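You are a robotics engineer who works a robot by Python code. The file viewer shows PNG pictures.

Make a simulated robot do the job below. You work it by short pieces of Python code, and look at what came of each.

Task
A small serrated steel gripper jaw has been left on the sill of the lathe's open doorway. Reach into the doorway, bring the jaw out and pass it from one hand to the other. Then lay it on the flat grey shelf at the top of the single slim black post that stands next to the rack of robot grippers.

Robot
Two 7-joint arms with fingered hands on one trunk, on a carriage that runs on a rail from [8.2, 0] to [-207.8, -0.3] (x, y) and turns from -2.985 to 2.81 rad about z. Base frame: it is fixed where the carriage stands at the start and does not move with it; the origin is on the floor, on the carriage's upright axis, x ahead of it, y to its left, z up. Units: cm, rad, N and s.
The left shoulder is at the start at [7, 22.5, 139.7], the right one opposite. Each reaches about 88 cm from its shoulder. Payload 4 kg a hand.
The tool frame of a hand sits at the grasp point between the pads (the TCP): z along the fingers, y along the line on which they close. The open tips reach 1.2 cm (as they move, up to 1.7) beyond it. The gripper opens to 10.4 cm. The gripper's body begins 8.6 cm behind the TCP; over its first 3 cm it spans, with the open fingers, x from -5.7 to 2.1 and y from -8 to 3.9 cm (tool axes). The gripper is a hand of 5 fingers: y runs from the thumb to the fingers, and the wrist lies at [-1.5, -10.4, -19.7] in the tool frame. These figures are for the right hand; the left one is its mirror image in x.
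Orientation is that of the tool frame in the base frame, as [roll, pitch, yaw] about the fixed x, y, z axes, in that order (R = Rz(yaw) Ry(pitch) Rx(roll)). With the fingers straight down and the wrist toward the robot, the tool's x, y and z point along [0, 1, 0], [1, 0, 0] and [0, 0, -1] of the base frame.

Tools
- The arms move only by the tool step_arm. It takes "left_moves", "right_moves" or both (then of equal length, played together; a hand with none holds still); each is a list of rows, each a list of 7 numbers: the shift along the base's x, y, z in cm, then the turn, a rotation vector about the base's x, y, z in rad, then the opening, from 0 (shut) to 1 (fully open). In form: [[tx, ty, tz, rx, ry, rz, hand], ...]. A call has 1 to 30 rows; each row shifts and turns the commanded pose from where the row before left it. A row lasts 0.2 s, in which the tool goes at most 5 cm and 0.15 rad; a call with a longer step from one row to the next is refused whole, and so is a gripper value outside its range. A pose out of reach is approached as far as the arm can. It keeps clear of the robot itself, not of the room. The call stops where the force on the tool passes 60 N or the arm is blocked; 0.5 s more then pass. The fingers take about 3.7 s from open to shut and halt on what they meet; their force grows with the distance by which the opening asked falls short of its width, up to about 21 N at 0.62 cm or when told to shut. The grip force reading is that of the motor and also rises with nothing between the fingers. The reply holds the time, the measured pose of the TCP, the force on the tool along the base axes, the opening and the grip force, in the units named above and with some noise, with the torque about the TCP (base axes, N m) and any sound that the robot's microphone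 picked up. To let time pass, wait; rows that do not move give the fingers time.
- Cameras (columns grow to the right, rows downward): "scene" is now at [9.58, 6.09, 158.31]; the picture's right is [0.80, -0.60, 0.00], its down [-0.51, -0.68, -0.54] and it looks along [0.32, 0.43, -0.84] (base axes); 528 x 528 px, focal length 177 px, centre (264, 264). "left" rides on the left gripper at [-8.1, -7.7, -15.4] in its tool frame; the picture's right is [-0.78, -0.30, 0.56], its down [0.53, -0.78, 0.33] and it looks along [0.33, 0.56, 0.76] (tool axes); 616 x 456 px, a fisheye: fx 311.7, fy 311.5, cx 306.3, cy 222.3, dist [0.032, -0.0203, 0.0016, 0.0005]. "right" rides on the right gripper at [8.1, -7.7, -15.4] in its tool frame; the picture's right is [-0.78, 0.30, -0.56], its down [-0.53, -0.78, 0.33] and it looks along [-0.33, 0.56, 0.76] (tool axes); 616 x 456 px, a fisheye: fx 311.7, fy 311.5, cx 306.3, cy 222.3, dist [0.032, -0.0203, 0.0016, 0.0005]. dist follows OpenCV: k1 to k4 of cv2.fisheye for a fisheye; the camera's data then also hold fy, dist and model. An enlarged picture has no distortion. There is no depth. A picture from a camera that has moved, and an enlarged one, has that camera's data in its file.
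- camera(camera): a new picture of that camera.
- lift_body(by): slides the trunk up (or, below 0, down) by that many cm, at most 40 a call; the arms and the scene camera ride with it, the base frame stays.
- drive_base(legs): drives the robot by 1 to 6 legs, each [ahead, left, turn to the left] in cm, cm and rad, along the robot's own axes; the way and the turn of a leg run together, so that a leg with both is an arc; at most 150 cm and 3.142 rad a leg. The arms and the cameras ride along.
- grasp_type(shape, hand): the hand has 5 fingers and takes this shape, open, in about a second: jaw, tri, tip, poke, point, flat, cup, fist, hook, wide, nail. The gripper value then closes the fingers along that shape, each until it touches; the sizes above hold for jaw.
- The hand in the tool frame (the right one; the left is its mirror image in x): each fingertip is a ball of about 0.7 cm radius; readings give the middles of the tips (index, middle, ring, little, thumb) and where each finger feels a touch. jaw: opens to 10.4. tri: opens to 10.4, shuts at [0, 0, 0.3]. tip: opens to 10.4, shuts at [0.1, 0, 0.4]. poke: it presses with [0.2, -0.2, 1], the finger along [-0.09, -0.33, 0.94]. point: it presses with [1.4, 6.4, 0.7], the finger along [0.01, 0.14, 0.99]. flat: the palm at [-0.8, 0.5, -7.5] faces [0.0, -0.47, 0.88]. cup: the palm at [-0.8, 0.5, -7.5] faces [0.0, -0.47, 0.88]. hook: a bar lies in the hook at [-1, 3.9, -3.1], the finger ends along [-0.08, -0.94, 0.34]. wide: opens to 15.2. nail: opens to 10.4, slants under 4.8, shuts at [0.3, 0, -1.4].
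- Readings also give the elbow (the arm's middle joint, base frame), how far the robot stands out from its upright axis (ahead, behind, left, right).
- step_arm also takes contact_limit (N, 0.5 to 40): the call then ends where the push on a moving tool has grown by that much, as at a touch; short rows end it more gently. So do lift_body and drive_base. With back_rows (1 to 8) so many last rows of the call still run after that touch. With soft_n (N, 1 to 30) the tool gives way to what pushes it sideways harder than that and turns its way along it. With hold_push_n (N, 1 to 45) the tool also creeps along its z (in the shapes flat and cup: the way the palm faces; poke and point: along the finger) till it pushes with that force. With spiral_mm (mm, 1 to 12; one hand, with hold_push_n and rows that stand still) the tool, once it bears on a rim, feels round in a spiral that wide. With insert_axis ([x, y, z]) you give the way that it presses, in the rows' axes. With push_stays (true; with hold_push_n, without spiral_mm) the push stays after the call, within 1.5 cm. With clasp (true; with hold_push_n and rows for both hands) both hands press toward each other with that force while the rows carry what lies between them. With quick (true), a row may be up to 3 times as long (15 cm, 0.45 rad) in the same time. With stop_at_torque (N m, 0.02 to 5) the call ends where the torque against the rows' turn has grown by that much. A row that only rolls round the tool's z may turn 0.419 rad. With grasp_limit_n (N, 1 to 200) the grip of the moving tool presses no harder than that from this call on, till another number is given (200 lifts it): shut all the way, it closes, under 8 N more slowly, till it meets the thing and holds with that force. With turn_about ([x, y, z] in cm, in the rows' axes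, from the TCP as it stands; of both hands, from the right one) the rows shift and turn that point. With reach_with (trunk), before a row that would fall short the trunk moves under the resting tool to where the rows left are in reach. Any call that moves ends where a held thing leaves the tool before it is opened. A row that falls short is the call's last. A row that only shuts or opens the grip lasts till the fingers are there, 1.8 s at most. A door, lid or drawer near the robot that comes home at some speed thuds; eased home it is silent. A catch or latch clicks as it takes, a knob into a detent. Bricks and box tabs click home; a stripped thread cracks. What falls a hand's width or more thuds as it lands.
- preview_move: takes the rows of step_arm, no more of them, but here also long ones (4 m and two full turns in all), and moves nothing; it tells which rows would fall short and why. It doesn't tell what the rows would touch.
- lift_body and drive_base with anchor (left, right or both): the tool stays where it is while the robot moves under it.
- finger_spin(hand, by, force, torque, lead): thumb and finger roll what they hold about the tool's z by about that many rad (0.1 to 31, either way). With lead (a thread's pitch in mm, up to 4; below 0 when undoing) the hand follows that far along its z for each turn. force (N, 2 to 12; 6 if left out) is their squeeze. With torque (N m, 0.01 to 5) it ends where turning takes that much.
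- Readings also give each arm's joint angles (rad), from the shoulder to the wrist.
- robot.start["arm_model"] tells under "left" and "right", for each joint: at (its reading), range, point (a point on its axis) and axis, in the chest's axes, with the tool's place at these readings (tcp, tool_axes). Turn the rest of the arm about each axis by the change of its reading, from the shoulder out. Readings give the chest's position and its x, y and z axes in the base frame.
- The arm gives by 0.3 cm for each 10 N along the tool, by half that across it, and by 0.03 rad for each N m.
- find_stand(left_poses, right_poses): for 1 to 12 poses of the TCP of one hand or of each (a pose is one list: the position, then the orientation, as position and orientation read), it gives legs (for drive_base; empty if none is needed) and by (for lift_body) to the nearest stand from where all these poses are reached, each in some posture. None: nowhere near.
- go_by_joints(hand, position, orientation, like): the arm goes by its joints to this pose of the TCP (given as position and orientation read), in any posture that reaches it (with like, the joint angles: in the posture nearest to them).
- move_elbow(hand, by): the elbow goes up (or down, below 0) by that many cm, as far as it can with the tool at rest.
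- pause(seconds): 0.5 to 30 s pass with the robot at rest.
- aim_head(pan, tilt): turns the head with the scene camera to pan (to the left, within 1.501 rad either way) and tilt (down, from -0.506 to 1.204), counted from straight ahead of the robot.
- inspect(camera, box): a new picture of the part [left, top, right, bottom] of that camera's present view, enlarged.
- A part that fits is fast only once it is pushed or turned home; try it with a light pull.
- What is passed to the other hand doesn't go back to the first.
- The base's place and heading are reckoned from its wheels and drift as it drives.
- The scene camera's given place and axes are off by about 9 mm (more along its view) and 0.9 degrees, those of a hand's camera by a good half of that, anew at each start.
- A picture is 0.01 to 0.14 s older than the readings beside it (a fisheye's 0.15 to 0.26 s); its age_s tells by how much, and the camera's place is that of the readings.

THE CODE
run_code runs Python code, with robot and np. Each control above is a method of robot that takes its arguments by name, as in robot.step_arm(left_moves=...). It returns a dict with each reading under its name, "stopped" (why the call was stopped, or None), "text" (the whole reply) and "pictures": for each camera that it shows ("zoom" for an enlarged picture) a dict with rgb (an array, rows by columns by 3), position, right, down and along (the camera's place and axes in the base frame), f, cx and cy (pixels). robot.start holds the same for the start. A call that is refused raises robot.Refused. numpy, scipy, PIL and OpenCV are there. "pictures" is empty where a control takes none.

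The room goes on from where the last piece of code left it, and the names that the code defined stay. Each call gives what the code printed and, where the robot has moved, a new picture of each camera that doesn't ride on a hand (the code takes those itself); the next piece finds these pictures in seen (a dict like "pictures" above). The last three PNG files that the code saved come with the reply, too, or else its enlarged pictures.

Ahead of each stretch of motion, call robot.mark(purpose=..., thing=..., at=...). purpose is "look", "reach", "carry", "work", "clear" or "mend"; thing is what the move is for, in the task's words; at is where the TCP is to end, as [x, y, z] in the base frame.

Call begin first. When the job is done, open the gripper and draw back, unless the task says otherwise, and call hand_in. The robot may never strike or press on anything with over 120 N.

Request:
begin()

```text
The code runs in /workdir/runs/start0.
time: 0.0
left_position: [48.8, -4.71, 141.82]
left_orientation: [-3.141, 0.001, 1.571]
left_contact_force: [-0.8, -0.9, 0.2]
left_ft_torque: [0.02, -0.02, -0.01]
left_gripper_width: 10.37
left_grip_force: 0.0
left_shape: jaw
left_fingertips: [[-0.57, 5.82, 0.31], [1.08, 5.89, 0.49], [2.85, 5.95, 0.05], [4.28, 5.74, -1.87], [0.03, -5.89, 0.17]]
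left_joint angles: [2.026, 0.222, -1.396, 1.717, -1.737, 1.728, -1.674]
left_elbow: [37.03, 28.01, 154.66]
right_position: [25.19, -28.7, 98.12]
right_orientation: [3.141, 0.0, 1.571]
right_contact_force: [0.4, 0.0, 0.1]
right_ft_torque: [0.0, -0.01, -0.03]
right_gripper_width: 10.36
right_grip_force: 0.1
right_shape: jaw
right_fingertips: [[0.69, 5.78, 0.36], [-1.11, 5.99, 0.38], [-2.85, 5.88, 0.01], [-4.29, 5.67, -1.93], [-0.05, -5.94, 0.19]]
right_joint angles: [-0.855, 0.124, 0.298, 2.508, 0.358, -1.04, -0.086]
right_elbow: [-17.26, -27.19, 116.08]
trunk travel left (down, up): [-89.2, 4.8]
robot x, y, heading: [-0.2, 0.24, -0.002]
stands out: [56.5, 229.8, 33.9, 35.0]
chest position: [0.02, -0.06, 139.63]
chest axes: [[1.0, 0.0, 0.0], [0.0, 1.0, 0.0], [0.0, 0.0, 1.0]]
head pan, tilt: [0.927, 1.005]
at 0 s; pictures: scene
```

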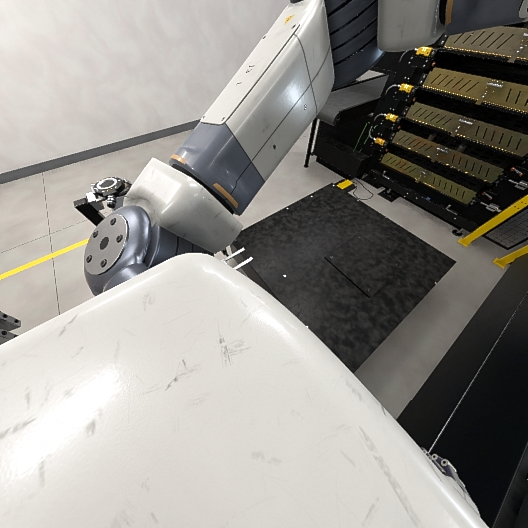

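```python
from PIL import Image
import json
print({k:(v if k not in('pictures',) else list(v.keys())) for k,v in robot.start.items() if k!='text'})
def save(p,name):
    Image.fromarray(np.asarray(p['rgb']).astype('uint8')).save(name)
for c in ['left','right']:
    r=robot.camera(camera=c)
    save(r['pictures'][c],c+'.png')
    print({k:v for k,v in r['pictures'][c].items() if k!='rgb'})
```

```text
{'stopped': None, 'time': 0.0, 'left_position': [48.8, -4.71, 141.82], 'left_orientation': [-3.141, 0.001, 1.571], 'left_contact_force': [-0.8, -0.9, 0.2], 'left_ft_torque': [0.02, -0.02, -0.01], 'left_gripper_width': 10.37, 'left_grip_force': 0.0, 'left_shape': 'jaw', 'left_fingertips': [[-0.57, 5.82, 0.31], [1.08, 5.89, 0.49], [2.85, 5.95, 0.05], [4.28, 5.74, -1.87], [0.03, -5.89, 0.17]], 'left_joint angles': [2.026, 0.222, -1.396, 1.717, -1.737, 1.728, -1.674], 'left_elbow': [37.03, 28.01, 154.66], 'right_position': [25.19, -28.7, 98.12], 'right_orientation': [3.141, 0.0, 1.571], 'right_contact_force': [0.4, 0.0, 0.1], 'right_ft_torque': [0.0, -0.01, -0.03], 'right_gripper_width': 10.36, 'right_grip_force': 0.1, 'right_shape': 'jaw', 'right_fingertips': [[0.69, 5.78, 0.36], [-1.11, 5.99, 0.38], [-2.85, 5.88, 0.01], [-4.29, 5.67, -1.93], [-0.05, -5.94, 0.19]], 'right_joint angles': [-0.855, 0.124, 0.298, 2.508, 0.358, -1.04, -0.086], 'right_elbow': [-17.26, -27.19, 116.08], 'trunk travel left (down, up)': [-89.2, 4.8], 'robot x, y, heading': [-0.2, 0.24, -0.002], 'stands out': [56.5, 229.8, 33.9, 35.0], 'chest position': [0.02, -0.06, 139.63], 'chest axes': [[1.0, 0.0, 0.0], [0.0, 1.0, 0.0], [0.0, 0.0, 1.0]], 'head pan, tilt': [0.927, 1.005], 'pictures': ['scene', 'right', 'left'], 'arm_model': {'left': {'at': [2.02598, 0.22131, -1.39557, 1.7174, -1.73713, 1.72753, -1.67342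], 'range': [[-1.15192, 2.96706], [-0.40143, 2.56563], [-2.56563, 2.56563], [0.03491, 2.51327], [-2.86234, 2.86234], [-2.00713, 2.00713], [-3.00197, 3.00197]], 'point': [[7.0, 15.5, 0.0], [7.0, 22.5, 0.0], [15.94, 24.74, 4.37], [37.03, 28.04, 15.08], [38.67, 18.14, 17.91], [38.42, -3.24, 21.97], [41.73, -3.24, 17.57]], 'axis': [[0.0, -1.0, 0.0], [-0.4396, 0.0, 0.8982], [-0.8763, -0.2196, -0.4289], [0.4672, -0.17, -0.8676], [0.0117, 0.9824, -0.1862], [0.7945, 0.104, 0.5983], [-0.6015, -0.0002, 0.7989]], 'slides': [False, False, False, False, False, False, False], 'tcp': [48.86, -4.74, 2.24], 'tool_axes': [[-0.0014, 1.0, -0.0008], [1.0, 0.0014, -0.0004], [-0.0004, -0.0008, -1.0]]}, 'right': {'at': [-0.85539, 0.12339, 0.29828, 2.50874, 0.35727, -1.03952, -0.08517], 'range': [[-1.15192, 2.96706], [-0.40143, 2.56563], [-2.56563, 2.56563], [0.03491, 2.51327], [-2.86234, 2.86234], [-2.00713, 2.00713], [-3.00197, 3.00197]], 'point': [[7.0, -15.5, 0.0], [7.0, -22.5, 0.0], [-0.64, -23.76, -6.64], [-17.16, -27.27, -23.53], [-6.85, -28.63, -24.27], [14.72, -30.23, -21.83], [18.03, -30.23, -26.22]], 'axis': [[0.0, -1.0, 0.0], [-0.656, 0.0, 0.7548], [-0.7491, -0.1231, -0.651], [-0.104, -0.9486, 0.299], [0.991, -0.0732, 0.1123], [-0.0678, -0.9964, -0.0513], [0.6018, 0.0001, -0.7987]], 'slides': [False, False, False, False, False, False, False], 'tcp': [25.16, -28.73, -41.56], 'tool_axes': [[-0.0001, 1.0, 0.0001], [1.0, 0.0001, 0.0], [0.0, 0.0001, -1.0]]}}}
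{'position': array([ 41.09, -13.01, 157.38]), 'right': array([-0.2961, -0.7767, -0.5559]), 'down': array([-0.7783,  0.5336, -0.331 ]), 'along': array([ 0.5537,  0.3348, -0.7624]), 'f': 311.7, 'cx': 306.3, 'cy': 222.3, 'fy': 311.5, 'dist': array([ 0.032 , -0.0203,  0.0016,  0.0005]), 'model': 'fisheye', 'age_s': 0.201}
{'position': array([ 17.46, -20.53, 113.48]), 'right': array([ 0.2954, -0.7776,  0.555 ]), 'down': array([-0.7782, -0.5329, -0.3323]), 'along': array([ 0.5542, -0.3338, -0.7626]), 'f': 311.7, 'cx': 306.3, 'cy': 222.3, 'fy': 311.5, 'dist': array([ 0.032 , -0.0203,  0.0016,  0.0005]), 'model': 'fisheye', 'age_s': 0.179}
at 0 s; pictures: left.png, right.png
```

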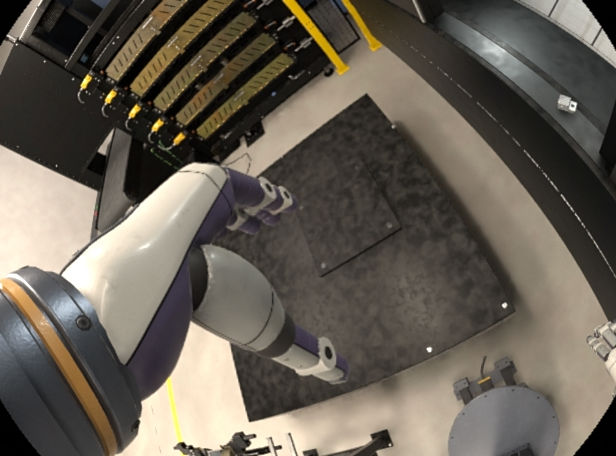

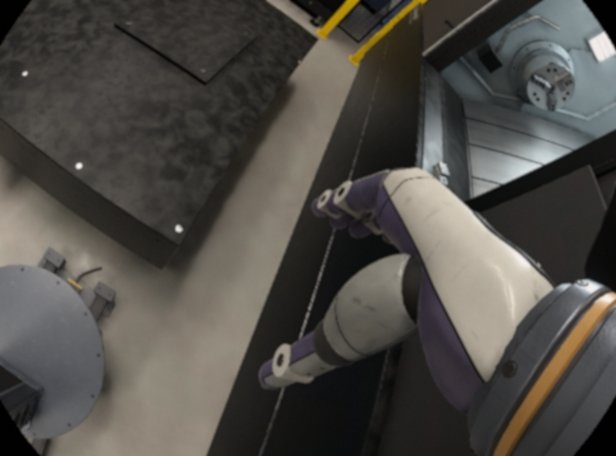

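```python
P0={'left':robot.camera(camera='left')['pictures']['left'],'right':robot.camera(camera='right')['pictures']['right'],'scene':robot.start['pictures']['scene']}
r=robot.inspect(camera='left',box=[535,75,600,130]); ZL0=r['pictures']['zoom']; save(ZL0,'zl.png')
print({k:v for k,v in ZL0.items() if k!='rgb'}, ZL0['rgb'].shape)
r=robot.inspect(camera='right',box=[410,140,475,195]); ZR0=r['pictures']['zoom']; save(ZR0,'zr.png')
print({k:v for k,v in ZR0.items() if k!='rgb'})
robot.mark(purpose='look',thing="gripper jaw on the lathe's sill",at=[25.19,-28.7,98.12])
r=robot.aim_head(pan=-0.9,tilt=0.65)
print(r['text'])
```

```text
{'position': array([ 41.09, -13.01, 157.38]), 'right': array([-0.2961, -0.7767, -0.5559]), 'down': array([-0.7783,  0.5336, -0.331 ]), 'along': array([ 0.5537,  0.3348, -0.7624]), 'f': 1021.3, 'cx': -939.7, 'cy': 888.0, 'age_s': 0.201} (616, 616, 3)
{'position': array([ 17.46, -20.53, 113.48]), 'right': array([ 0.2954, -0.7776,  0.555 ]), 'down': array([-0.7782, -0.5329, -0.3323]), 'along': array([ 0.5542, -0.3338, -0.7626]), 'f': 2297.9, 'cx': -790.2, 'cy': 754.4, 'age_s': 0.179}
time: 2.2
left_position: [48.79, -4.71, 141.82]
left_orientation: [-3.141, 0.001, 1.571]
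left_contact_force: [-0.9, -0.3, 0.4]
left_ft_torque: [0.0, 0.03, 0.0]
left_gripper_width: 10.37
left_grip_force: 0.0
left_shape: jaw
left_fingertips: [[-0.57, 5.82, 0.31], [1.08, 5.89, 0.49], [2.85, 5.95, 0.05], [4.28, 5.74, -1.87], [0.03, -5.89, 0.17]]
left_joint angles: [2.026, 0.222, -1.396, 1.717, -1.737, 1.728, -1.674]
left_elbow: [37.03, 28.01, 154.66]
right_position: [25.19, -28.7, 98.12]
right_orientation: [3.141, 0.0, 1.571]
right_contact_force: [-0.3, 0.2, 0.2]
right_ft_torque: [-0.01, 0.0, 0.01]
right_gripper_width: 10.36
right_grip_force: 0.0
right_shape: jaw
right_fingertips: [[0.69, 5.78, 0.36], [-1.11, 5.99, 0.38], [-2.85, 5.88, 0.01], [-4.29, 5.67, -1.93], [-0.05, -5.94, 0.19]]
right_joint angles: [-0.855, 0.124, 0.298, 2.508, 0.358, -1.04, -0.086]
right_elbow: [-17.26, -27.19, 116.08]
trunk travel left (down, up): [-89.2, 4.8]
robot x, y, heading: [-0.2, 0.24, -0.002]
stands out: [56.5, 229.8, 33.9, 35.0]
chest position: [0.02, -0.06, 139.62]
chest axes: [[1.0, 0.0, 0.0], [0.0, 1.0, 0.0], [0.0, 0.0, 1.0]]
head pan, tilt: [-0.899, 0.649]
at 2 s; pictures: scene, zl.png, zr.png
```

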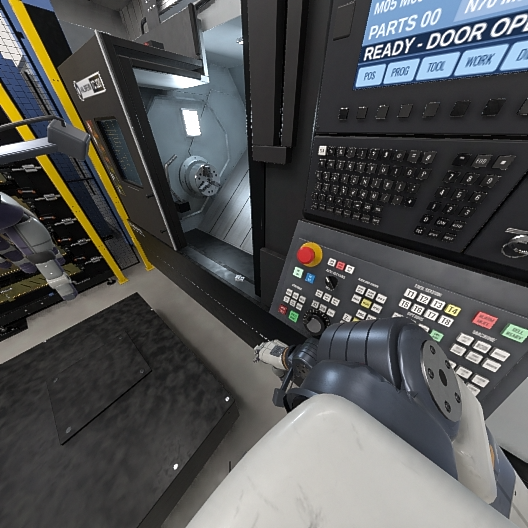

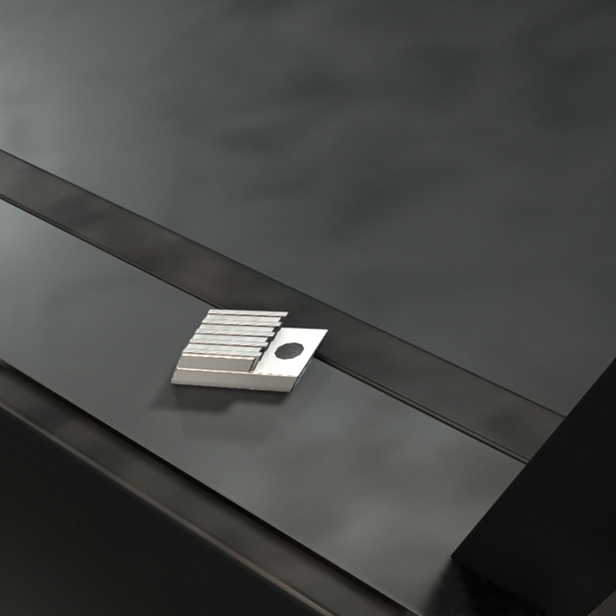

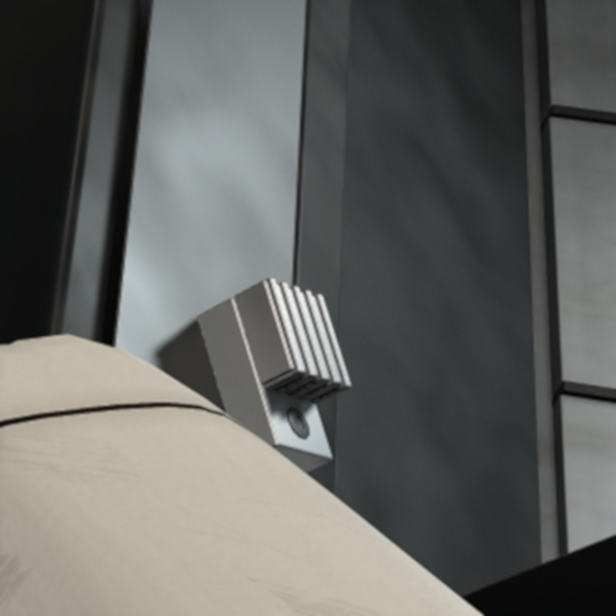

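```python
import cv2
from scipy.spatial.transform import Rotation as Rot
np.set_printoptions(precision=2,suppress=True,linewidth=150)
def ray(p,u,v):
    if p.get('model')=='fisheye':
        K=np.array([[p['f'],0,p['cx']],[0,p['fy'],p['cy']],[0,0,1.]])
        xd=(u-p['cx'])/p['f']; yd=(v-p['cy'])/p['fy']; td=np.hypot(xd,yd); k=p['dist']; t=td
        for _ in range(30):
            g=t*(1+k[0]*t**2+k[1]*t**4+k[2]*t**6+k[3]*t**8)-td
            t-=g/(1+3*k[0]*t**2+5*k[1]*t**4+7*k[2]*t**6+9*k[3]*t**8)
        s=np.sin(t)/max(td,1e-9)
        d=xd*s*np.array(p['right'])+yd*s*np.array(p['down'])+np.cos(t)*np.array(p['along'])
    else:
        d=(u-p['cx'])/p['f']*np.array(p['right'])+(v-p['cy'])/p['f']*np.array(p['down'])+np.array(p['along'])
    return np.array(p['position'],float),d/np.linalg.norm(d)
def proj(p,X):
    d=np.array(X,float)-p['position']; x,y,z=d@p['right'],d@p['down'],d@p['along']
    if p.get('model')=='fisheye':
        r=np.hypot(x,y); t=np.arctan2(r,z); k=p['dist']; td=t*(1+k[0]*t**2+k[1]*t**4+k[2]*t**6+k[3]*t**8)
        return np.array([p['cx']+p['f']*td*x/r,p['cy']+p['fy']*td*y/r])
    return np.array([p['cx']+p['f']*x/z,p['cy']+p['f']*y/z])
def tri(obs):
    A=np.zeros((3,3));b=np.zeros(3);rs=[ray(*o) for o in obs]
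    for o,d in rs:
        M=np.eye(3)-np.outer(d,d);A+=M;b+=M@o
    X=np.linalg.solve(A,b)
    return X,[round(float(np.linalg.norm(np.cross(X-o,d))),2) for o,d in rs]
def onz(p,u,v,z):
    o,d=ray(p,u,v); return o+d*(z-o[2])/d[2]
def ony(p,u,v,y):
    o,d=ray(p,u,v); return o+d*(y-o[1])/d[1]
def onx(p,u,v,x):
    o,d=ray(p,u,v); return o+d*(x-o[0])/d[0]
def zoom(cam,box,name):
    p=robot.inspect(camera=cam,box=box)['pictures']['zoom']; save(p,name); return p
S1=seen['scene']; print({k:v for k,v in S1.items() if k!='rgb'})
ZS1=zoom('scene',[218,256,262,300],'zs1.png')
ZS2=zoom('scene',[150,160,330,340],'zs2.png')
ZS3=zoom('scene',[90,0,330,240],'zs3.png')
print(tri([(ZL0,289,351),(ZR0,298,422)]))
```

```text
{'position': array([ 11.04,  -7.59, 161.43]), 'right': array([-0.78, -0.62,  0.  ]), 'down': array([-0.38,  0.47, -0.8 ]), 'along': array([ 0.5 , -0.62, -0.6 ]), 'f': 176.9, 'cx': 264.0, 'cy': 264.0, 'age_s': 0.021}
(array([ 78.84, -67.95,  79.09]), [0.12, 0.12])
at 2 s; pictures: zs1.png, zs2.png, zs3.png
```

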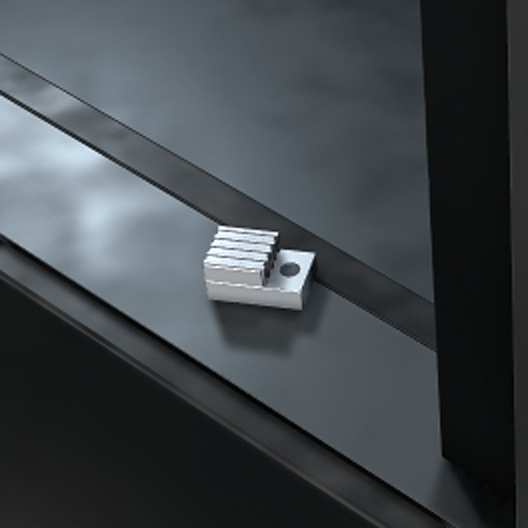

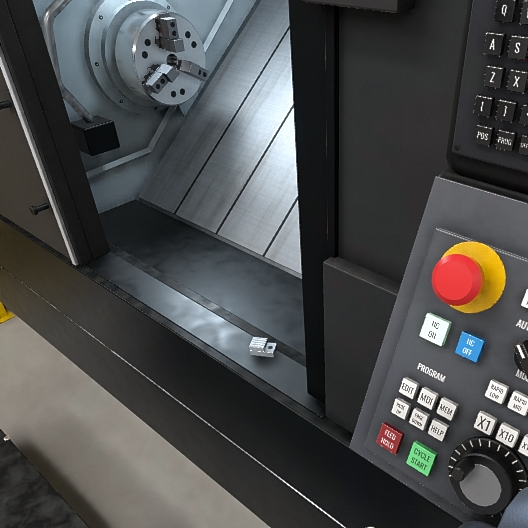

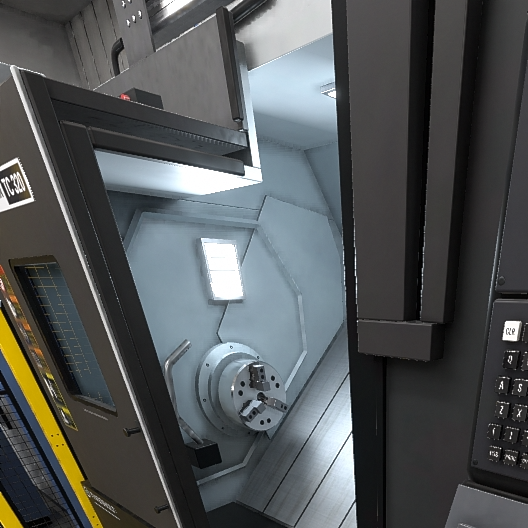

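```python
print('hole',tri([(ZL0,289,351),(ZR0,298,422),(ZS1,290,269)]))
print('low top far-right',tri([(ZL0,328,330),(ZR0,333,458),(ZS1,316,252)]))
print('low top near-right',tri([(ZL0,297,377),(ZR0,276,445),(ZS1,302,291)]))
print('bottom near-left',tri([(ZL0,171,383),(ZR0,198,318),(ZS1,208,299)]))
print('top near-left',tri([(ZL0,183,351),(ZR0,270,279),(ZS1,204,263)]))
print('top far-left',tri([(ZL0,210,310),(ZR0,323,294),(ZS1,219,226)]))
print('top far-right',tri([(ZL0,288,312),(ZR0,351,385),(ZS1,278,231)]))
print('top near-right',tri([(ZL0,260,355),(ZR0,299,372),(ZS1,264,268)]))
print('door post',tri([(ZL0,451,557),(ZS1,442,455)]))
robot.mark(purpose='look',thing="post with the grey shelf beside the gripper rack",at=[48.8,-4.71,141.82])
r=robot.aim_head(pan=1.5,tilt=0.5)
```

```text
hole (array([ 79.34, -68.75,  79.06]), [0.78, 0.36, 1.12])
low top far-right (array([ 79.22, -70.71,  79.04]), [0.81, 0.37, 1.16])
low top near-right (array([ 77.65, -67.9 ,  78.9 ]), [0.82, 0.35, 1.15])
bottom near-left (array([ 82.41, -65.14,  77.63]), [0.75, 0.32, 1.06])
top near-left (array([ 82.54, -65.26,  80.26]), [0.74, 0.33, 1.05])
top far-left (array([ 83.94, -67.83,  80.44]), [0.79, 0.36, 1.12])
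top far-right (array([ 81.02, -69.65,  80.37]), [0.8, 0.39, 1.16])
top near-right (array([ 79.55, -67.04,  80.24]), [0.77, 0.35, 1.09])
door post (array([ 63.32, -63.37,  79.44]), [0.78, 0.78])
at 5 s; pictures: scene
```

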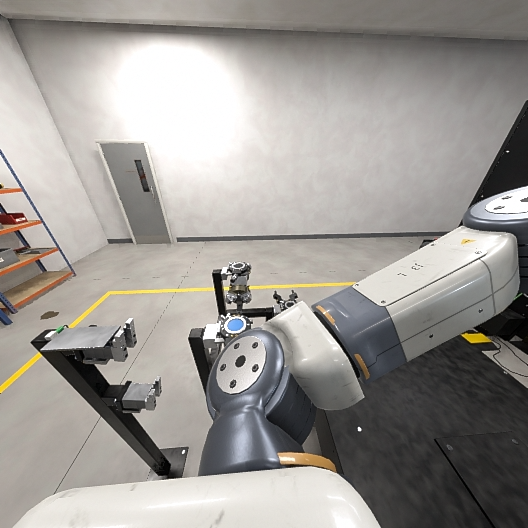

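```python
S2=seen['scene']; print({k:v for k,v in S2.items() if k!='rgb'})
ZP1=zoom('scene',[20,280,160,420],'zp1.png')
ZP2=zoom('scene',[0,240,260,500],'zp2.png')
ZP3=zoom('left',[160,380,420,456],'zp3.png')
```

```text
{'position': array([  5.75,  10.2 , 162.94]), 'right': array([ 1.  , -0.07,  0.  ]), 'down': array([-0.04, -0.48, -0.88]), 'along': array([ 0.06,  0.88, -0.48]), 'f': 176.9, 'cx': 264.0, 'cy': 264.0, 'age_s': 0.025}
at 5 s; pictures: zp1.png, zp2.png, zp3.png
```

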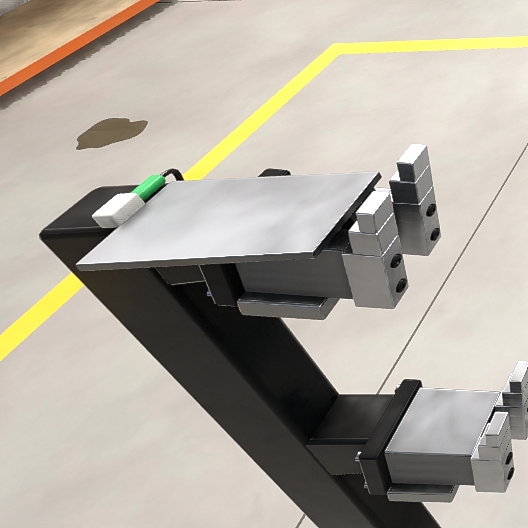

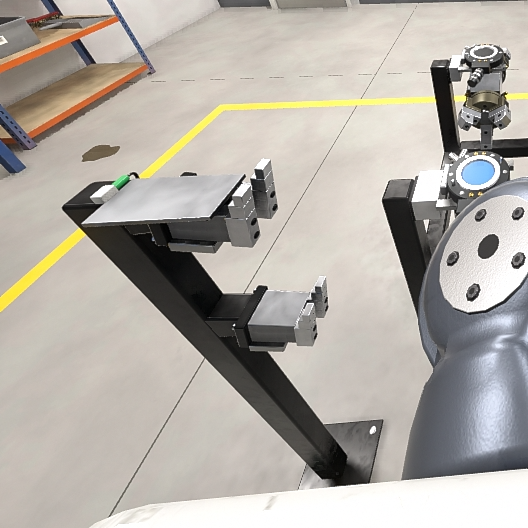

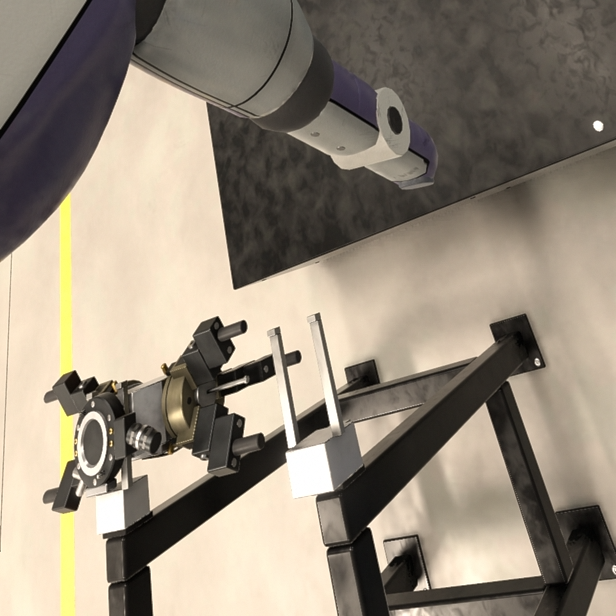

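```python
ZP4=zoom('scene',[135,435,205,495],'zp4.png')
print('floor base',[onz(ZP2,*uv,0) for uv in [(383,420),(366,484),(347,463),(340,479),(325,424)]])
print('floor pts', [onz(ZP3,*uv,0) for uv in [(510,345),(360,372),(405,550),(585,535)]])
for z in (95,100,105,110,115,120):
    print(z,[onz(ZP1,*uv,z) for uv in [(39,236),(100,187),(76,265),(314,251),(379,172),(163,181)]])
for z in (0,10,20,30):
    print('plat',z,[onz(P0['left'],*uv,z) for uv in [(248,420),(514,312),(366,94)]])
print(tri([(P0['left'],504,305),(P0['right'],178,229),(S1,227,399)]),tri([(P0['left'],429,349),(P0['right'],79,166),(S1,176,467)]))
```

```text
floor base [array([-40.91,  59.1 ,   0.  ]), array([-41.82,  45.55,   0.  ]), array([-49.  ,  50.23,   0.  ]), array([-49.84,  47.1 ,   0.  ]), array([-59.43,  59.52,   0.  ])]
floor pts [array([16.23, 61.5 ,  0.  ]), array([ 19.31, 105.48,   0.  ]), array([-13.22, 104.74,   0.  ]), array([-15.01,  60.2 ,   0.  ])]
95 [array([-93.56,  69.88,  95.  ]), array([-93.61,  77.06,  95.  ]), array([-85.34,  65.5 ,  95.  ]), array([-59.94,  65.41,  95.  ]), array([-59.88,  77.02,  95.  ]), array([-86.53,  77.5 ,  95.  ])]
100 [array([-86.26,  65.49, 100.  ]), array([-86.3 ,  72.14, 100.  ]), array([-78.64,  61.43, 100.  ]), array([-55.11,  61.35, 100.  ]), array([-55.05,  72.1 , 100.  ]), array([-79.74,  72.55, 100.  ])]
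105 [array([-78.95,  61.09, 105.  ]), array([-78.99,  67.22, 105.  ]), array([-71.94,  57.36, 105.  ]), array([-50.27,  57.29, 105.  ]), array([-50.22,  67.18, 105.  ]), array([-72.95,  67.59, 105.  ])]
110 [array([-71.64,  56.7 , 110.  ]), array([-71.68,  62.3 , 110.  ]), array([-65.23,  53.29, 110.  ]), array([-45.44,  53.22, 110.  ]), array([-45.39,  62.26, 110.  ]), array([-66.15,  62.64, 110.  ])]
115 [array([-64.33,  52.31, 115.  ]), array([-64.36,  57.38, 115.  ]), array([-58.53,  49.22, 115.  ]), array([-40.6 ,  49.16, 115.  ]), array([-40.56,  57.35, 115.  ]), array([-59.36,  57.69, 115.  ])]
120 [array([-57.02,  47.92, 120.  ]), array([-57.05,  52.46, 120.  ]), array([-51.82,  45.15, 120.  ]), array([-35.77,  45.1 , 120.  ]), array([-35.73,  52.43, 120.  ]), array([-52.57,  52.74, 120.  ])]
plat 0 [array([ 49.  , 146.33,   0.  ]), array([ 46.66, -25.25,   0.  ]), array([221.09, -25.67,   0.  ])]
plat 10 [array([ 48.5 , 136.21,  10.  ]), array([ 46.31, -24.48,  10.  ]), array([209.65, -24.87,  10.  ])]
plat 20 [array([ 48.  , 126.08,  20.  ]), array([ 45.95, -23.7 ,  20.  ]), array([198.21, -24.07,  20.  ])]
plat 30 [array([ 47.49, 115.96,  30.  ]), array([ 45.6 , -22.92,  30.  ]), array([186.77, -23.26,  30.  ])]
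(array([ 49.74, -21.05,  34.26]), [0.52, 0.3, 0.52]) (array([49.  , 11.95, 33.32]), [0.42, 0.24, 0.37])
at 5 s; pictures: zp4.png
```

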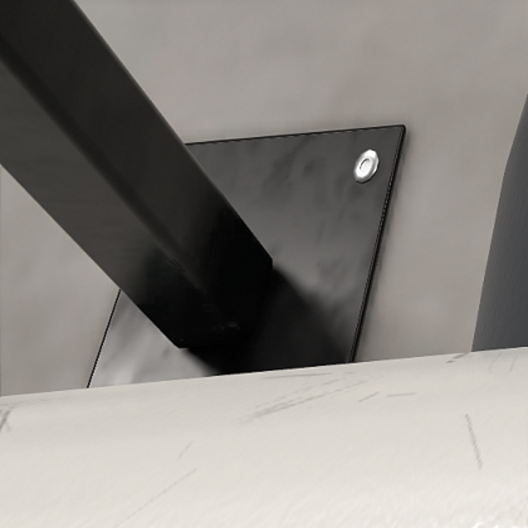

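```python
robot.mark(purpose='look',thing="lathe doorway and control panel",at=[25.19,-28.7,98.12])
r=robot.aim_head(pan=-0.35,tilt=0.65)
ZR1=zoom('right',[440,60,616,300],'zr1.png')
ZH1=zoom('scene',[110,90,330,310],'zh1.png')
ZC1=zoom('scene',[310,230,490,410],'zc1.png')
```

```text
at 7 s; pictures: scene, zr1.png, zh1.png, zc1.png
```

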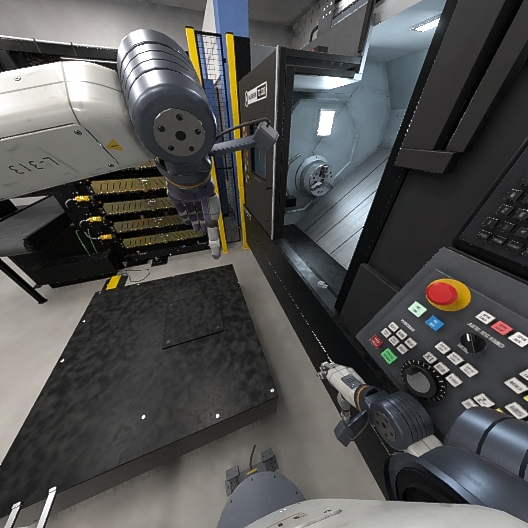

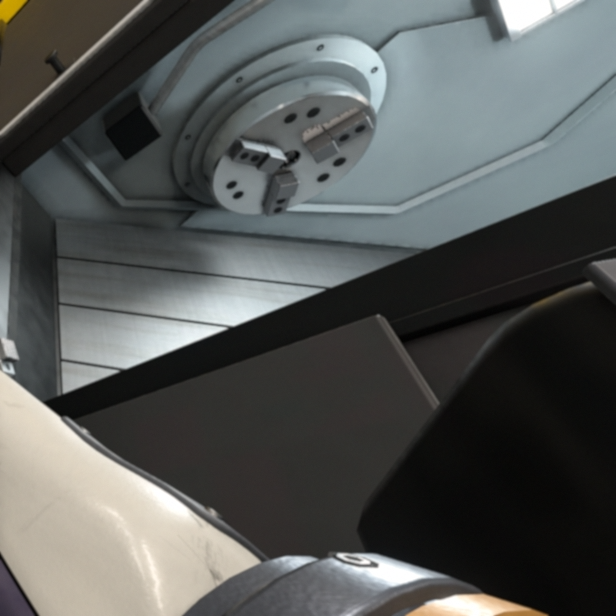

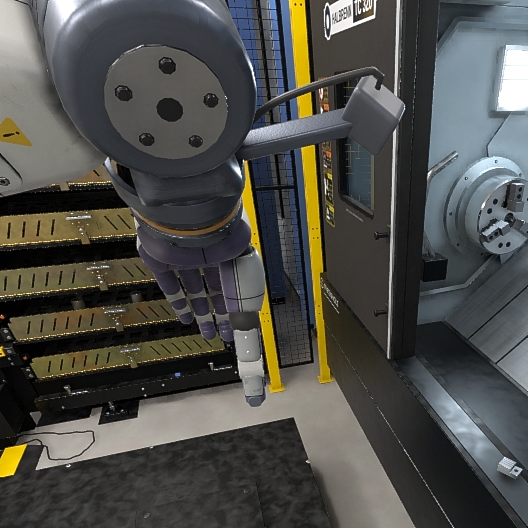

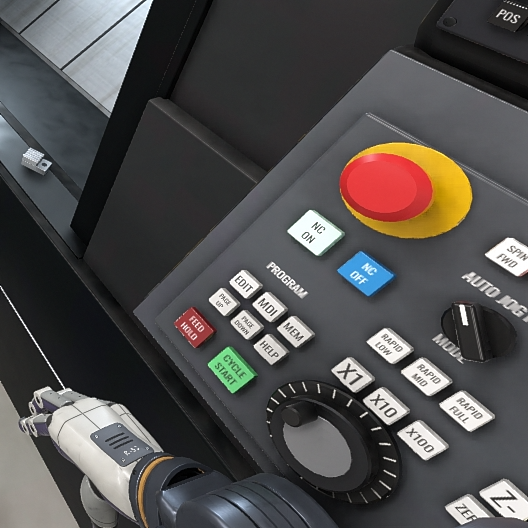

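```python
S3=seen['scene']; print({k:v for k,v in S3.items() if k!='rgb'})
print('estop',tri([(ZS2,455,280),(ZC1,381,190)]))
print('panel top-left',tri([(ZS2,437,175),(ZC1,389,50)]))
print('panel low-left',tri([(ZS2,350,447),(ZC1,133,312)]), tri([(ZS2,350,447),(ZC1,133,312),(ZR1,590,265)]))
print('feed hold',tri([(ZS2,390,438),(ZC1,196,327)]))
print('cycle start',tri([(ZS2,421,459),(ZC1,232,371)]))
print('box corner',tri([(ZS2,324,261),(ZC1,150,99),(ZR1,378,316)]))
print('chuck',tri([(ZS2,173,60),(ZR1,293,157),(ZH1,512,213)]))
print('door low corner',tri([(ZS2,77,265),(ZH1,390,358),(P0['left'],422,22)]))
print('door top corner',tri([(S1,95,31),(S3,277,46)]))
for uv in [(305,340),(480,405),(528,345),(528,510)]:
    print(uv,ray(S1,*uv)[1])
ZS4=zoom('scene',[300,262,344,306],'zs4.png')
ZC2=zoom('scene',[330,0,528,270],'zc2.png')
ZC3=zoom('scene',[200,380,400,528],'zc3.png')
```

```text
{'position': array([ 14.12,  -3.33, 161.44]), 'right': array([-0.34, -0.94,  0.  ]), 'down': array([-0.57,  0.21, -0.8 ]), 'along': array([ 0.75, -0.27, -0.6 ]), 'f': 176.9, 'cx': 264.0, 'cy': 264.0, 'age_s': 0.025}
estop (array([ 22.65, -35.36, 141.35]), [0.19, 0.19])
panel top-left (array([ 28.53, -42.4 , 145.  ]), [0.14, 0.14])
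panel low-left (array([ 28.78, -32.27, 121.67]), [0.13, 0.13]) (array([ 30.87, -35.55, 116.69]), [0.26, 0.43, 0.2])
feed hold (array([ 24.47, -31.89, 126.77]), [0.11, 0.11])
cycle start (array([ 21.38, -31.67, 126.76]), [0.15, 0.15])
box corner (array([ 58.35, -64.39, 114.51]), [0.13, 0.66, 0.62])
chuck (array([ 185.36, -131.19,  118.81]), [0.88, 2.31, 2.19])
door low corner (array([136.64, -54.98,  87.07]), [0.92, 0.82, 1.67])
door top corner (array([132.36, -53.05, 192.71]), [0.26, 0.26])
(305, 340) [ 0.14 -0.51 -0.85]
(480, 405) [-0.43 -0.57 -0.7 ]
(528, 345) [-0.46 -0.72 -0.52]
(528, 510) [-0.53 -0.39 -0.75]
at 7 s; pictures: zs4.png, zc2.png, zc3.png
```

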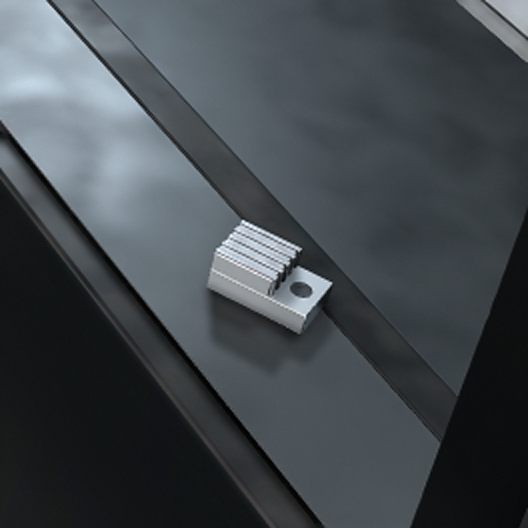

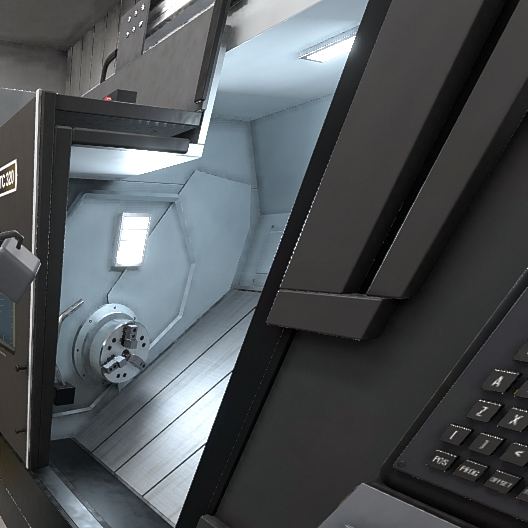

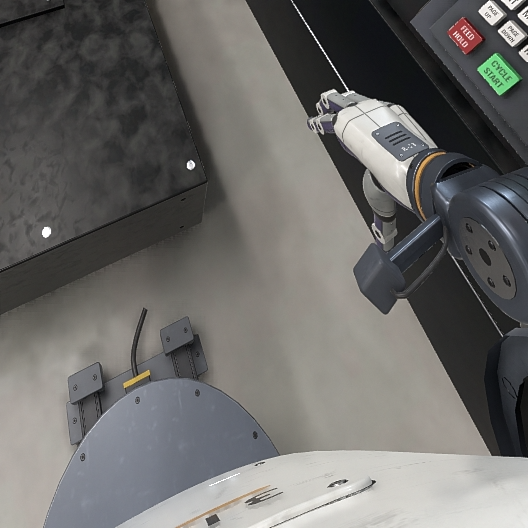

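```python
print('panel underside',[onx(ZR1,*uv,31) for uv in [(590,285),(520,315),(480,355),(360,520),(365,555)]])
print('forks',tri([(S3,17,503),(ZP3,275,330)]),tri([(S3,53,488),(ZP3,315,316)]))
S0=P0['scene']
print('far gripper top',tri([(ZP3,93,440),(ZP2,484,52),(S0,107,184)]))
for z in (80,90,100): print(z,'near rack post',onz(ZP2,400,190,z),onz(ZP2,478,174,z),onz(ZP3,335,520,z))
for nm,p,pts in [('ZS1',ZS1,[(0,92),(220,224),(436,350),(0,53),(433,303),(0,235),(420,515),(208,299),(301,309)]),('ZL0',ZL0,[(0,198),(527,463),(0,150),(566,416),(0,360),(400,603),(171,383),(290,391)]),('ZR0',ZR0,[(306,0),(295,280),(348,30),(335,470),(153,0),(116,340),(198,318)])]:
    print(nm,[onz(p,*uv,77.7)[:2] for uv in pts])
def Rm(o): return Rot.from_euler('xyz',o).as_matrix()
def eul(R): return Rot.from_matrix(R).as_euler('xyz')
def axes(y,z):
    z=np.array(z,float);z/=np.linalg.norm(z);y=np.array(y,float);y-=z*(y@z);y/=np.linalg.norm(y)
    return np.stack([np.cross(y,z),y,z],1)
Rg=axes([0.5,-0.865,0],[0,0,-1])
print(robot.find_stand(right_poses=[[79.5,-68,79]+list(eul(Rg)),[79.5,-68,86]+list(eul(Rg))])['text'])
```

```text
panel underside [array([ 31.  , -36.03, 116.56]), array([ 31.  , -36.31, 115.63]), array([ 31.  , -37.35, 114.9 ]), array([ 31.  , -44.77, 110.99]), array([ 31.  , -47.53, 110.44])]
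forks (array([37.51, 63.45, 75.26]), [0.65, 0.65]) (array([37.46, 55.47, 74.91]), [0.6, 0.6])
far gripper top (array([  29.15, -101.72,  217.05]), [19.08, 14.94, 8.81])
80 near rack post [-27.22  82.47  80.  ] [-5.79 86.64 80.  ] [17.73 54.09 80.  ]
90 near rack post [-23.24  73.76  90.  ] [-4.4  77.42 90.  ] [20.75 45.41 90.  ]
100 near rack post [-19.27  65.04 100.  ] [ -3.   68.2 100. ] [ 23.77  36.74 100.  ]
ZS1 [array([108.23, -71.84]), array([ 87.44, -71.46]), array([ 70.08, -71.36]), array([111.63, -74.67]), array([ 72.77, -74.19]), array([ 97.06, -62.53]), array([ 62.72, -61.62]), array([ 83.19, -66.33]), array([ 78.39, -69.07])]
ZL0 [array([102.32, -69.18]), array([ 66.42, -69.15]), array([106.06, -71.95]), array([ 67.68, -71.94]), array([ 90.49, -60.39]), array([ 62.87, -60.44]), array([ 81.92, -64.25]), array([ 77.21, -66.94])]
ZR0 [array([104.95, -69.29]), array([ 88.24, -69.49]), array([105.83, -72.01]), array([ 80.73, -72.13]), array([ 95.7 , -60.71]), array([ 77.44, -60.79]), array([ 81.83, -64.55])]
legs: None
by: None
at 7 s; pictures: scene
```

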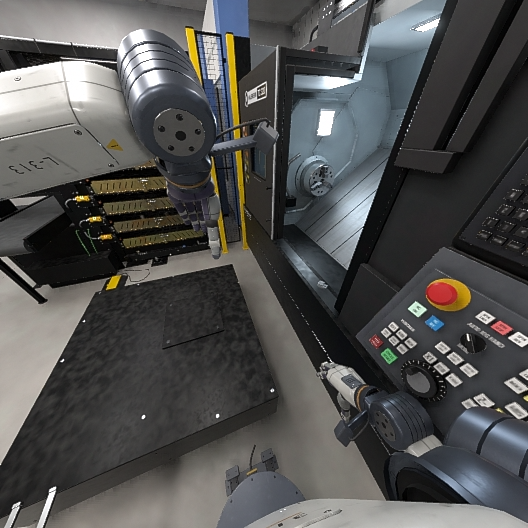

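```python
from scipy.optimize import least_squares
AM=robot.start['arm_model']
def fk(hand,q):
    m=AM[hand]; R=np.eye(3); t=np.zeros(3); pts=[]
    for i in range(7):
        a=np.array(m['axis'][i]);a/=np.linalg.norm(a);p=np.array(m['point'][i])
        pts.append(R@p+t)
        Ri=Rot.from_rotvec(a*(q[i]-m['at'][i])).as_matrix()
        t=R@(p-Ri@p)+t; R=R@Ri
    return R@np.array(m['tcp'])+t, R@np.array(m['tool_axes']).T, np.array(pts)
def Rz(a): return Rot.from_rotvec([0,0,a]).as_matrix()
def ik(hand,p,R,chest,head,q0,wq=0.02):
    pc=Rz(head).T@(np.array(p)-chest); Rc=Rz(head).T@R
    lo,hi=np.array(AM[hand]['range']).T
    q0=np.clip(q0,lo+1e-3,hi-1e-3)
    def f(q):
        a,b,_=fk(hand,q); return np.r_[a-pc,30*Rot.from_matrix(b@Rc.T).as_rotvec(),wq*(q-q0)]
    s=least_squares(f,q0,bounds=(lo,hi)); pts=fk(hand,s.x)[2]@Rz(head).T+chest
    return s.x,np.linalg.norm(s.fun[:6]),pts
qR=np.array(robot.start['right_joint angles']); qL=np.array(robot.start['left_joint angles'])
print(fk('right',qR)[:2])
pts=fk('right',[0,0,0,0.035,0,0,0])[2]; print(pts, np.linalg.norm(pts[5]-pts[1]))
for hd in (0.3,0.52,0.7):
  for cz in (95,102,110):
    q,e,pts=ik('right',[79.3,-67.7,79],Rg,np.array([8.2,0,cz]),hd,np.array([1.2,0.9,0,0.6,0,0,0]))
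    print(hd,cz,q,round(e,2),pts[1],pts[3],pts[5])
for pit in (0,0.15,0.3,0.5):
    R=Rg@Rot.from_rotvec([-pit,0,0]).as_matrix()
    print(pit,R[:,2],robot.find_stand(right_poses=[[79.3,-67.7,79]+list(eul(R))])['text'], robot.find_stand(left_poses=[[81,-66.7,79]+list(eul(R))])['text'])
```

```text
(array([ 25.16, -28.72, -41.59]), array([[-0.,  1., -0.],
       [ 1.,  0.,  0.],
       [ 0., -0., -1.]]))
[[  7.   -15.5    0.  ]
 [  7.   -22.5    0.  ]
 [  7.   -22.5  -10.2 ]
 [  9.   -22.5  -34.  ]
 [  7.37 -22.5  -44.3 ]
 [  8.13 -22.5  -66.05]
 [  8.32 -22.5  -71.55]] 66.06148921647366
0.3 95 [ 1.26  0.98  0.08  0.47 -0.08 -1.28  0.43] 0.0 [ 21.54 -19.43  95.  ] [ 47.6  -41.03  91.24] [ 72.78 -59.41  98.73]
0.3 102 [ 1.08  0.97  0.15  0.48 -0.02 -1.18  0.48] 0.0 [ 21.54 -19.43 102.  ] [ 46.81 -41.06  94.67] [ 72.78 -59.41  98.73]
0.3 110 [ 1.06  0.94  0.1   0.26  0.   -0.95  0.53] 0.0 [ 21.54 -19.43 110.  ] [ 47.21 -40.35 102.06] [ 72.78 -59.41  98.73]
0.52 95 [ 0.85  1.22  0.54  0.59 -0.06 -1.32  0.34] 0.0 [ 25.45 -16.05  95.  ] [ 49.45 -39.54  89.3 ] [ 72.78 -59.41  98.73]
0.52 102 [ 0.64  1.15  0.73  0.6  -0.07 -1.22  0.36] 0.0 [ 25.45 -16.05 102.  ] [ 48.81 -39.    92.64] [ 72.78 -59.41  98.73]
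0.52 110 [ 0.5   1.13  0.63  0.46  0.1  -1.03  0.46] 0.0 [ 25.45 -16.05 110.  ] [ 47.82 -39.29  99.06] [ 72.78 -59.41  98.73]
0.7 95 [ 0.85  1.32  1.23  0.52 -0.6  -1.22  0.1 ] 0.0 [ 28.05 -12.7   95.  ] [ 53.7  -34.78  91.17] [ 72.78 -59.41  98.73]
0.7 102 [ 0.5   1.24  1.44  0.53 -0.48 -1.13  0.15] 0.0 [ 28.05 -12.7  102.  ] [ 52.67 -34.87  94.11] [ 72.78 -59.41  98.73]
0.7 110 [ 0.07  1.23  1.27  0.36  0.01 -0.96  0.34] 0.0 [ 28.05 -12.7  110.  ] [ 50.02 -36.88 100.39] [ 72.78 -59.41  98.73]
0 [ 0.  0. -1.] legs: None
by: None legs: None
by: None
0.15 [ 0.07 -0.13 -0.99] legs: [[8.2, 0.01, 0.0], [0.0, 0.0, 0.524]]
by: -40.0 legs: None
by: None
0.3 [ 0.15 -0.26 -0.96] legs: [[8.2, 0.01, 0.0], [0.0, 0.0, 0.524]]
by: -40.0 legs: None
by: None
0.5 [ 0.24 -0.42 -0.88] legs: [[8.2, 0.01, 0.0], [0.0, 0.0, 0.524]]
by: -50.0 legs: [[8.2, 0.01, 0.0], [0.0, 0.0, -1.571]]
by: -50.0
at 7 s; pictures: scene
```

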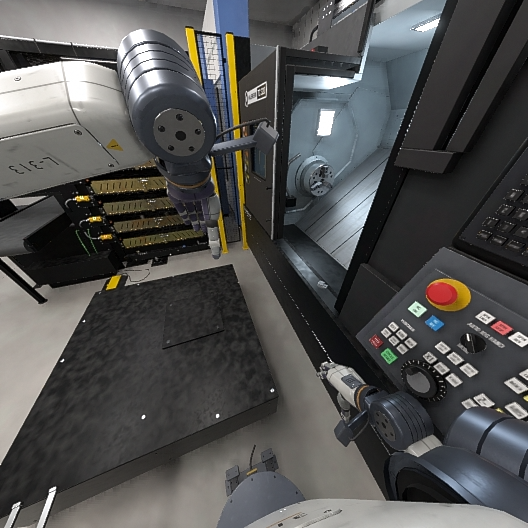

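```python
def show(r,keys=('position','orientation','contact_force','gripper_width','grip_force','joint angles','elbow'),hands=('left','right')):
    print('stopped:',r['stopped'],'t',r.get('time'))
    for h in hands:
        print(h,{k:r.get(h+'_'+k) for k in keys})
    print({k:r.get(k) for k in ('robot x, y, heading','stands out','chest position','head pan, tilt')})
    for k in r:
        if 'touch' in k or 'sound' in k: print(k,r[k])
def pose(r,h): return np.array(r[h+'_position'],float),Rm(r[h+'_orientation'])
robot.mark(purpose='reach',thing="serrated gripper jaw on the sill",at=[79.3,-67.7,79])
r=robot.grasp_type(shape='tri',hand='right'); print(r['right_fingertips'])
r=robot.grasp_type(shape='tip',hand='left'); print(r['left_fingertips'])
rows=[[0.6,1.0,0,0,0,0,0.95],[1.2,2.0,0,0,0,0,0.9],[1.4,2.0,0,0,0,0,0.85],[1.2,1.5,0,0,0,0,0.8],[0.6,0.5,0,0,0,0,0.75]]
print(robot.preview_move(right_moves=rows)['text'])
r=robot.step_arm(right_moves=rows); show(r); print(r['pictures'].keys())
for c in ['left','right']:
    save(robot.camera(camera=c)['pictures'][c],c+'.png')
zoom('scene',[150,170,250,270],'zh.png');
```

```text
[[0.81, 5.83, 0.31], [-0.93, 5.85, 0.39], [-2.49, -0.71, -5.37], [-3.56, -0.94, -5.63], [-0.05, -5.94, 0.19]]
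[[0.05, 5.79, 0.27], [0.93, -0.31, -4.62], [2.67, -0.71, -5.21], [3.62, -1.02, -5.57], [0.03, -5.89, 0.17]]
every row is in reach
right fingertips at the last pose, as now bent (base frame): [[36.0, -20.9, 97.8], [36.1, -22.6, 97.7], [29.5, -24.2, 103.6], [29.4, -25.3, 104.3], [24.2, -21.7, 97.9]]
stopped: None t 10.9
left {'position': [48.78, -4.66, 141.82], 'orientation': [-3.141, 0.003, 1.571], 'contact_force': [-0.1, 1.0, -0.1], 'gripper_width': 9.77, 'grip_force': 0.1, 'joint angles': [2.026, 0.222, -1.395, 1.716, -1.737, 1.728, -1.674], 'elbow': [37.03, 28.01, 154.66]}
right {'position': [30.2, -21.79, 98.12], 'orientation': [-3.141, 0.002, 1.571], 'contact_force': [-0.5, 0.2, 0.1], 'gripper_width': 7.91, 'grip_force': 0.1, 'joint angles': [-0.634, 0.216, -0.063, 2.482, 0.002, -1.197, 0.225], 'elbow': [-11.0, -29.8, 111.55]}
{'robot x, y, heading': [-0.2, 0.24, -0.002], 'stands out': [55.6, 229.8, 33.9, 35.4], 'chest position': [0.04, 0.05, 139.48], 'head pan, tilt': [-0.351, 0.648]}
dict_keys([])
at 13 s; pictures: scene, left.png, right.png, zh.png
```

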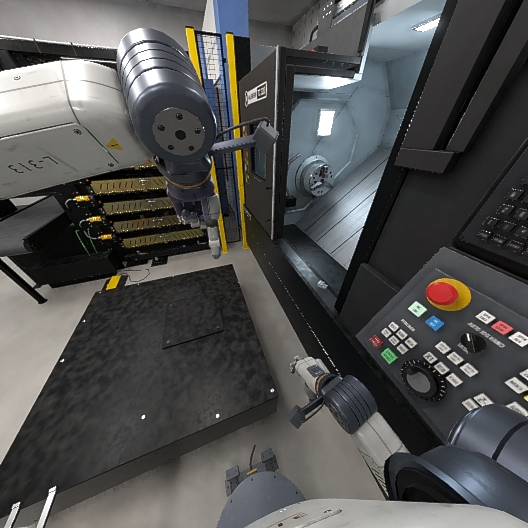

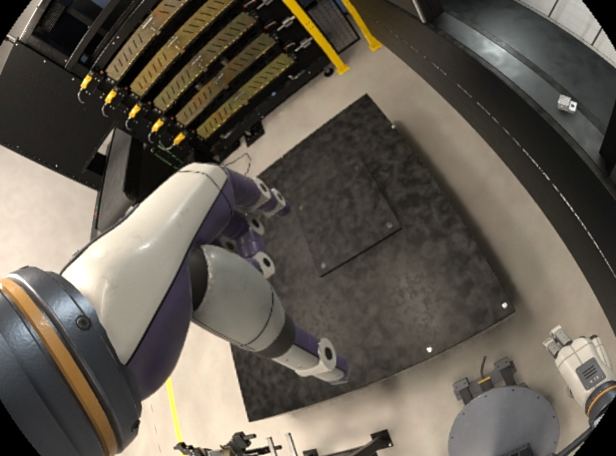

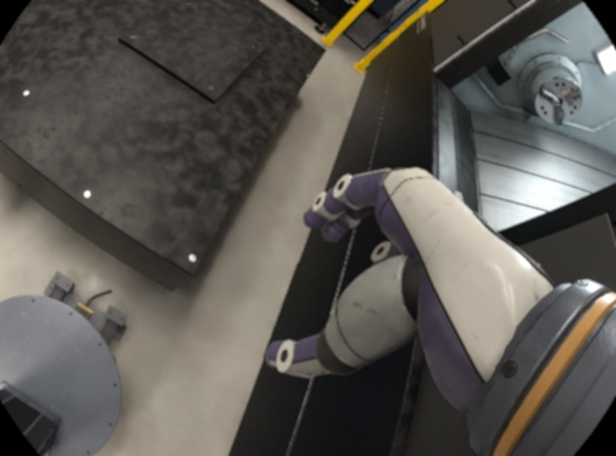

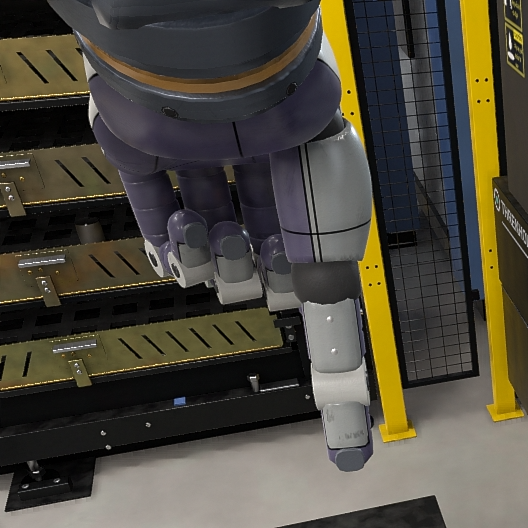

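```python
r=robot.lift_body(by=-38); show(r)
S4=robot.camera(camera='scene')['pictures']['scene']; save(S4,'s4.png')
if r['stopped'] is None:
    r=robot.drive_base(legs=[[8.2,0,0],[0,0,0.524]]); show(r)
    r=robot.aim_head(pan=-0.85,tilt=0.55)
```

```text
stopped: None t 20.3
left {'position': [48.9, -4.65, 104.02], 'orientation': [-3.141, 0.001, 1.571], 'contact_force': [0.4, -0.4, -0.4], 'gripper_width': 9.77, 'grip_force': 0.0, 'joint angles': [2.028, 0.222, -1.396, 1.717, -1.735, 1.726, -1.674], 'elbow': [36.8, 28.07, 116.72]}
right {'position': [30.08, -21.62, 60.12], 'orientation': [3.141, 0.0, 1.571], 'contact_force': [-0.2, -0.1, -0.4], 'gripper_width': 7.63, 'grip_force': 0.1, 'joint angles': [-0.635, 0.218, -0.061, 2.484, 0.003, -1.196, 0.225], 'elbow': [-11.18, -29.58, 73.59]}
{'robot x, y, heading': [-0.2, 0.24, -0.002], 'stands out': [55.6, 229.8, 33.9, 35.5], 'chest position': [0.01, 0.06, 101.7], 'head pan, tilt': [-0.351, 0.648]}
stopped: None t 23.7
left {'position': [52.8, 20.55, 103.98], 'orientation': [-3.141, 0.003, 2.098], 'contact_force': [-0.1, -0.5, 0.2], 'gripper_width': 9.77, 'grip_force': 0.0, 'joint angles': [2.026, 0.223, -1.396, 1.719, -1.737, 1.724, -1.672], 'elbow': [25.85, 42.95, 116.43]}
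right {'position': [45.11, -3.58, 60.12], 'orientation': [-3.14, 0.001, 2.098], 'contact_force': [-0.3, -0.1, 0.6], 'gripper_width': 7.63, 'grip_force': 0.1, 'joint angles': [-0.634, 0.218, -0.063, 2.482, 0.002, -1.196, 0.225], 'elbow': [13.49, -31.28, 73.76]}
{'robot x, y, heading': [8.51, 0.13, 0.529], 'stands out': [55.6, 212.2, 130.4, 35.5], 'chest position': [8.16, 0.01, 101.64], 'head pan, tilt': [-0.351, 0.648]}
at 26 s; pictures: scene, s4.png
```

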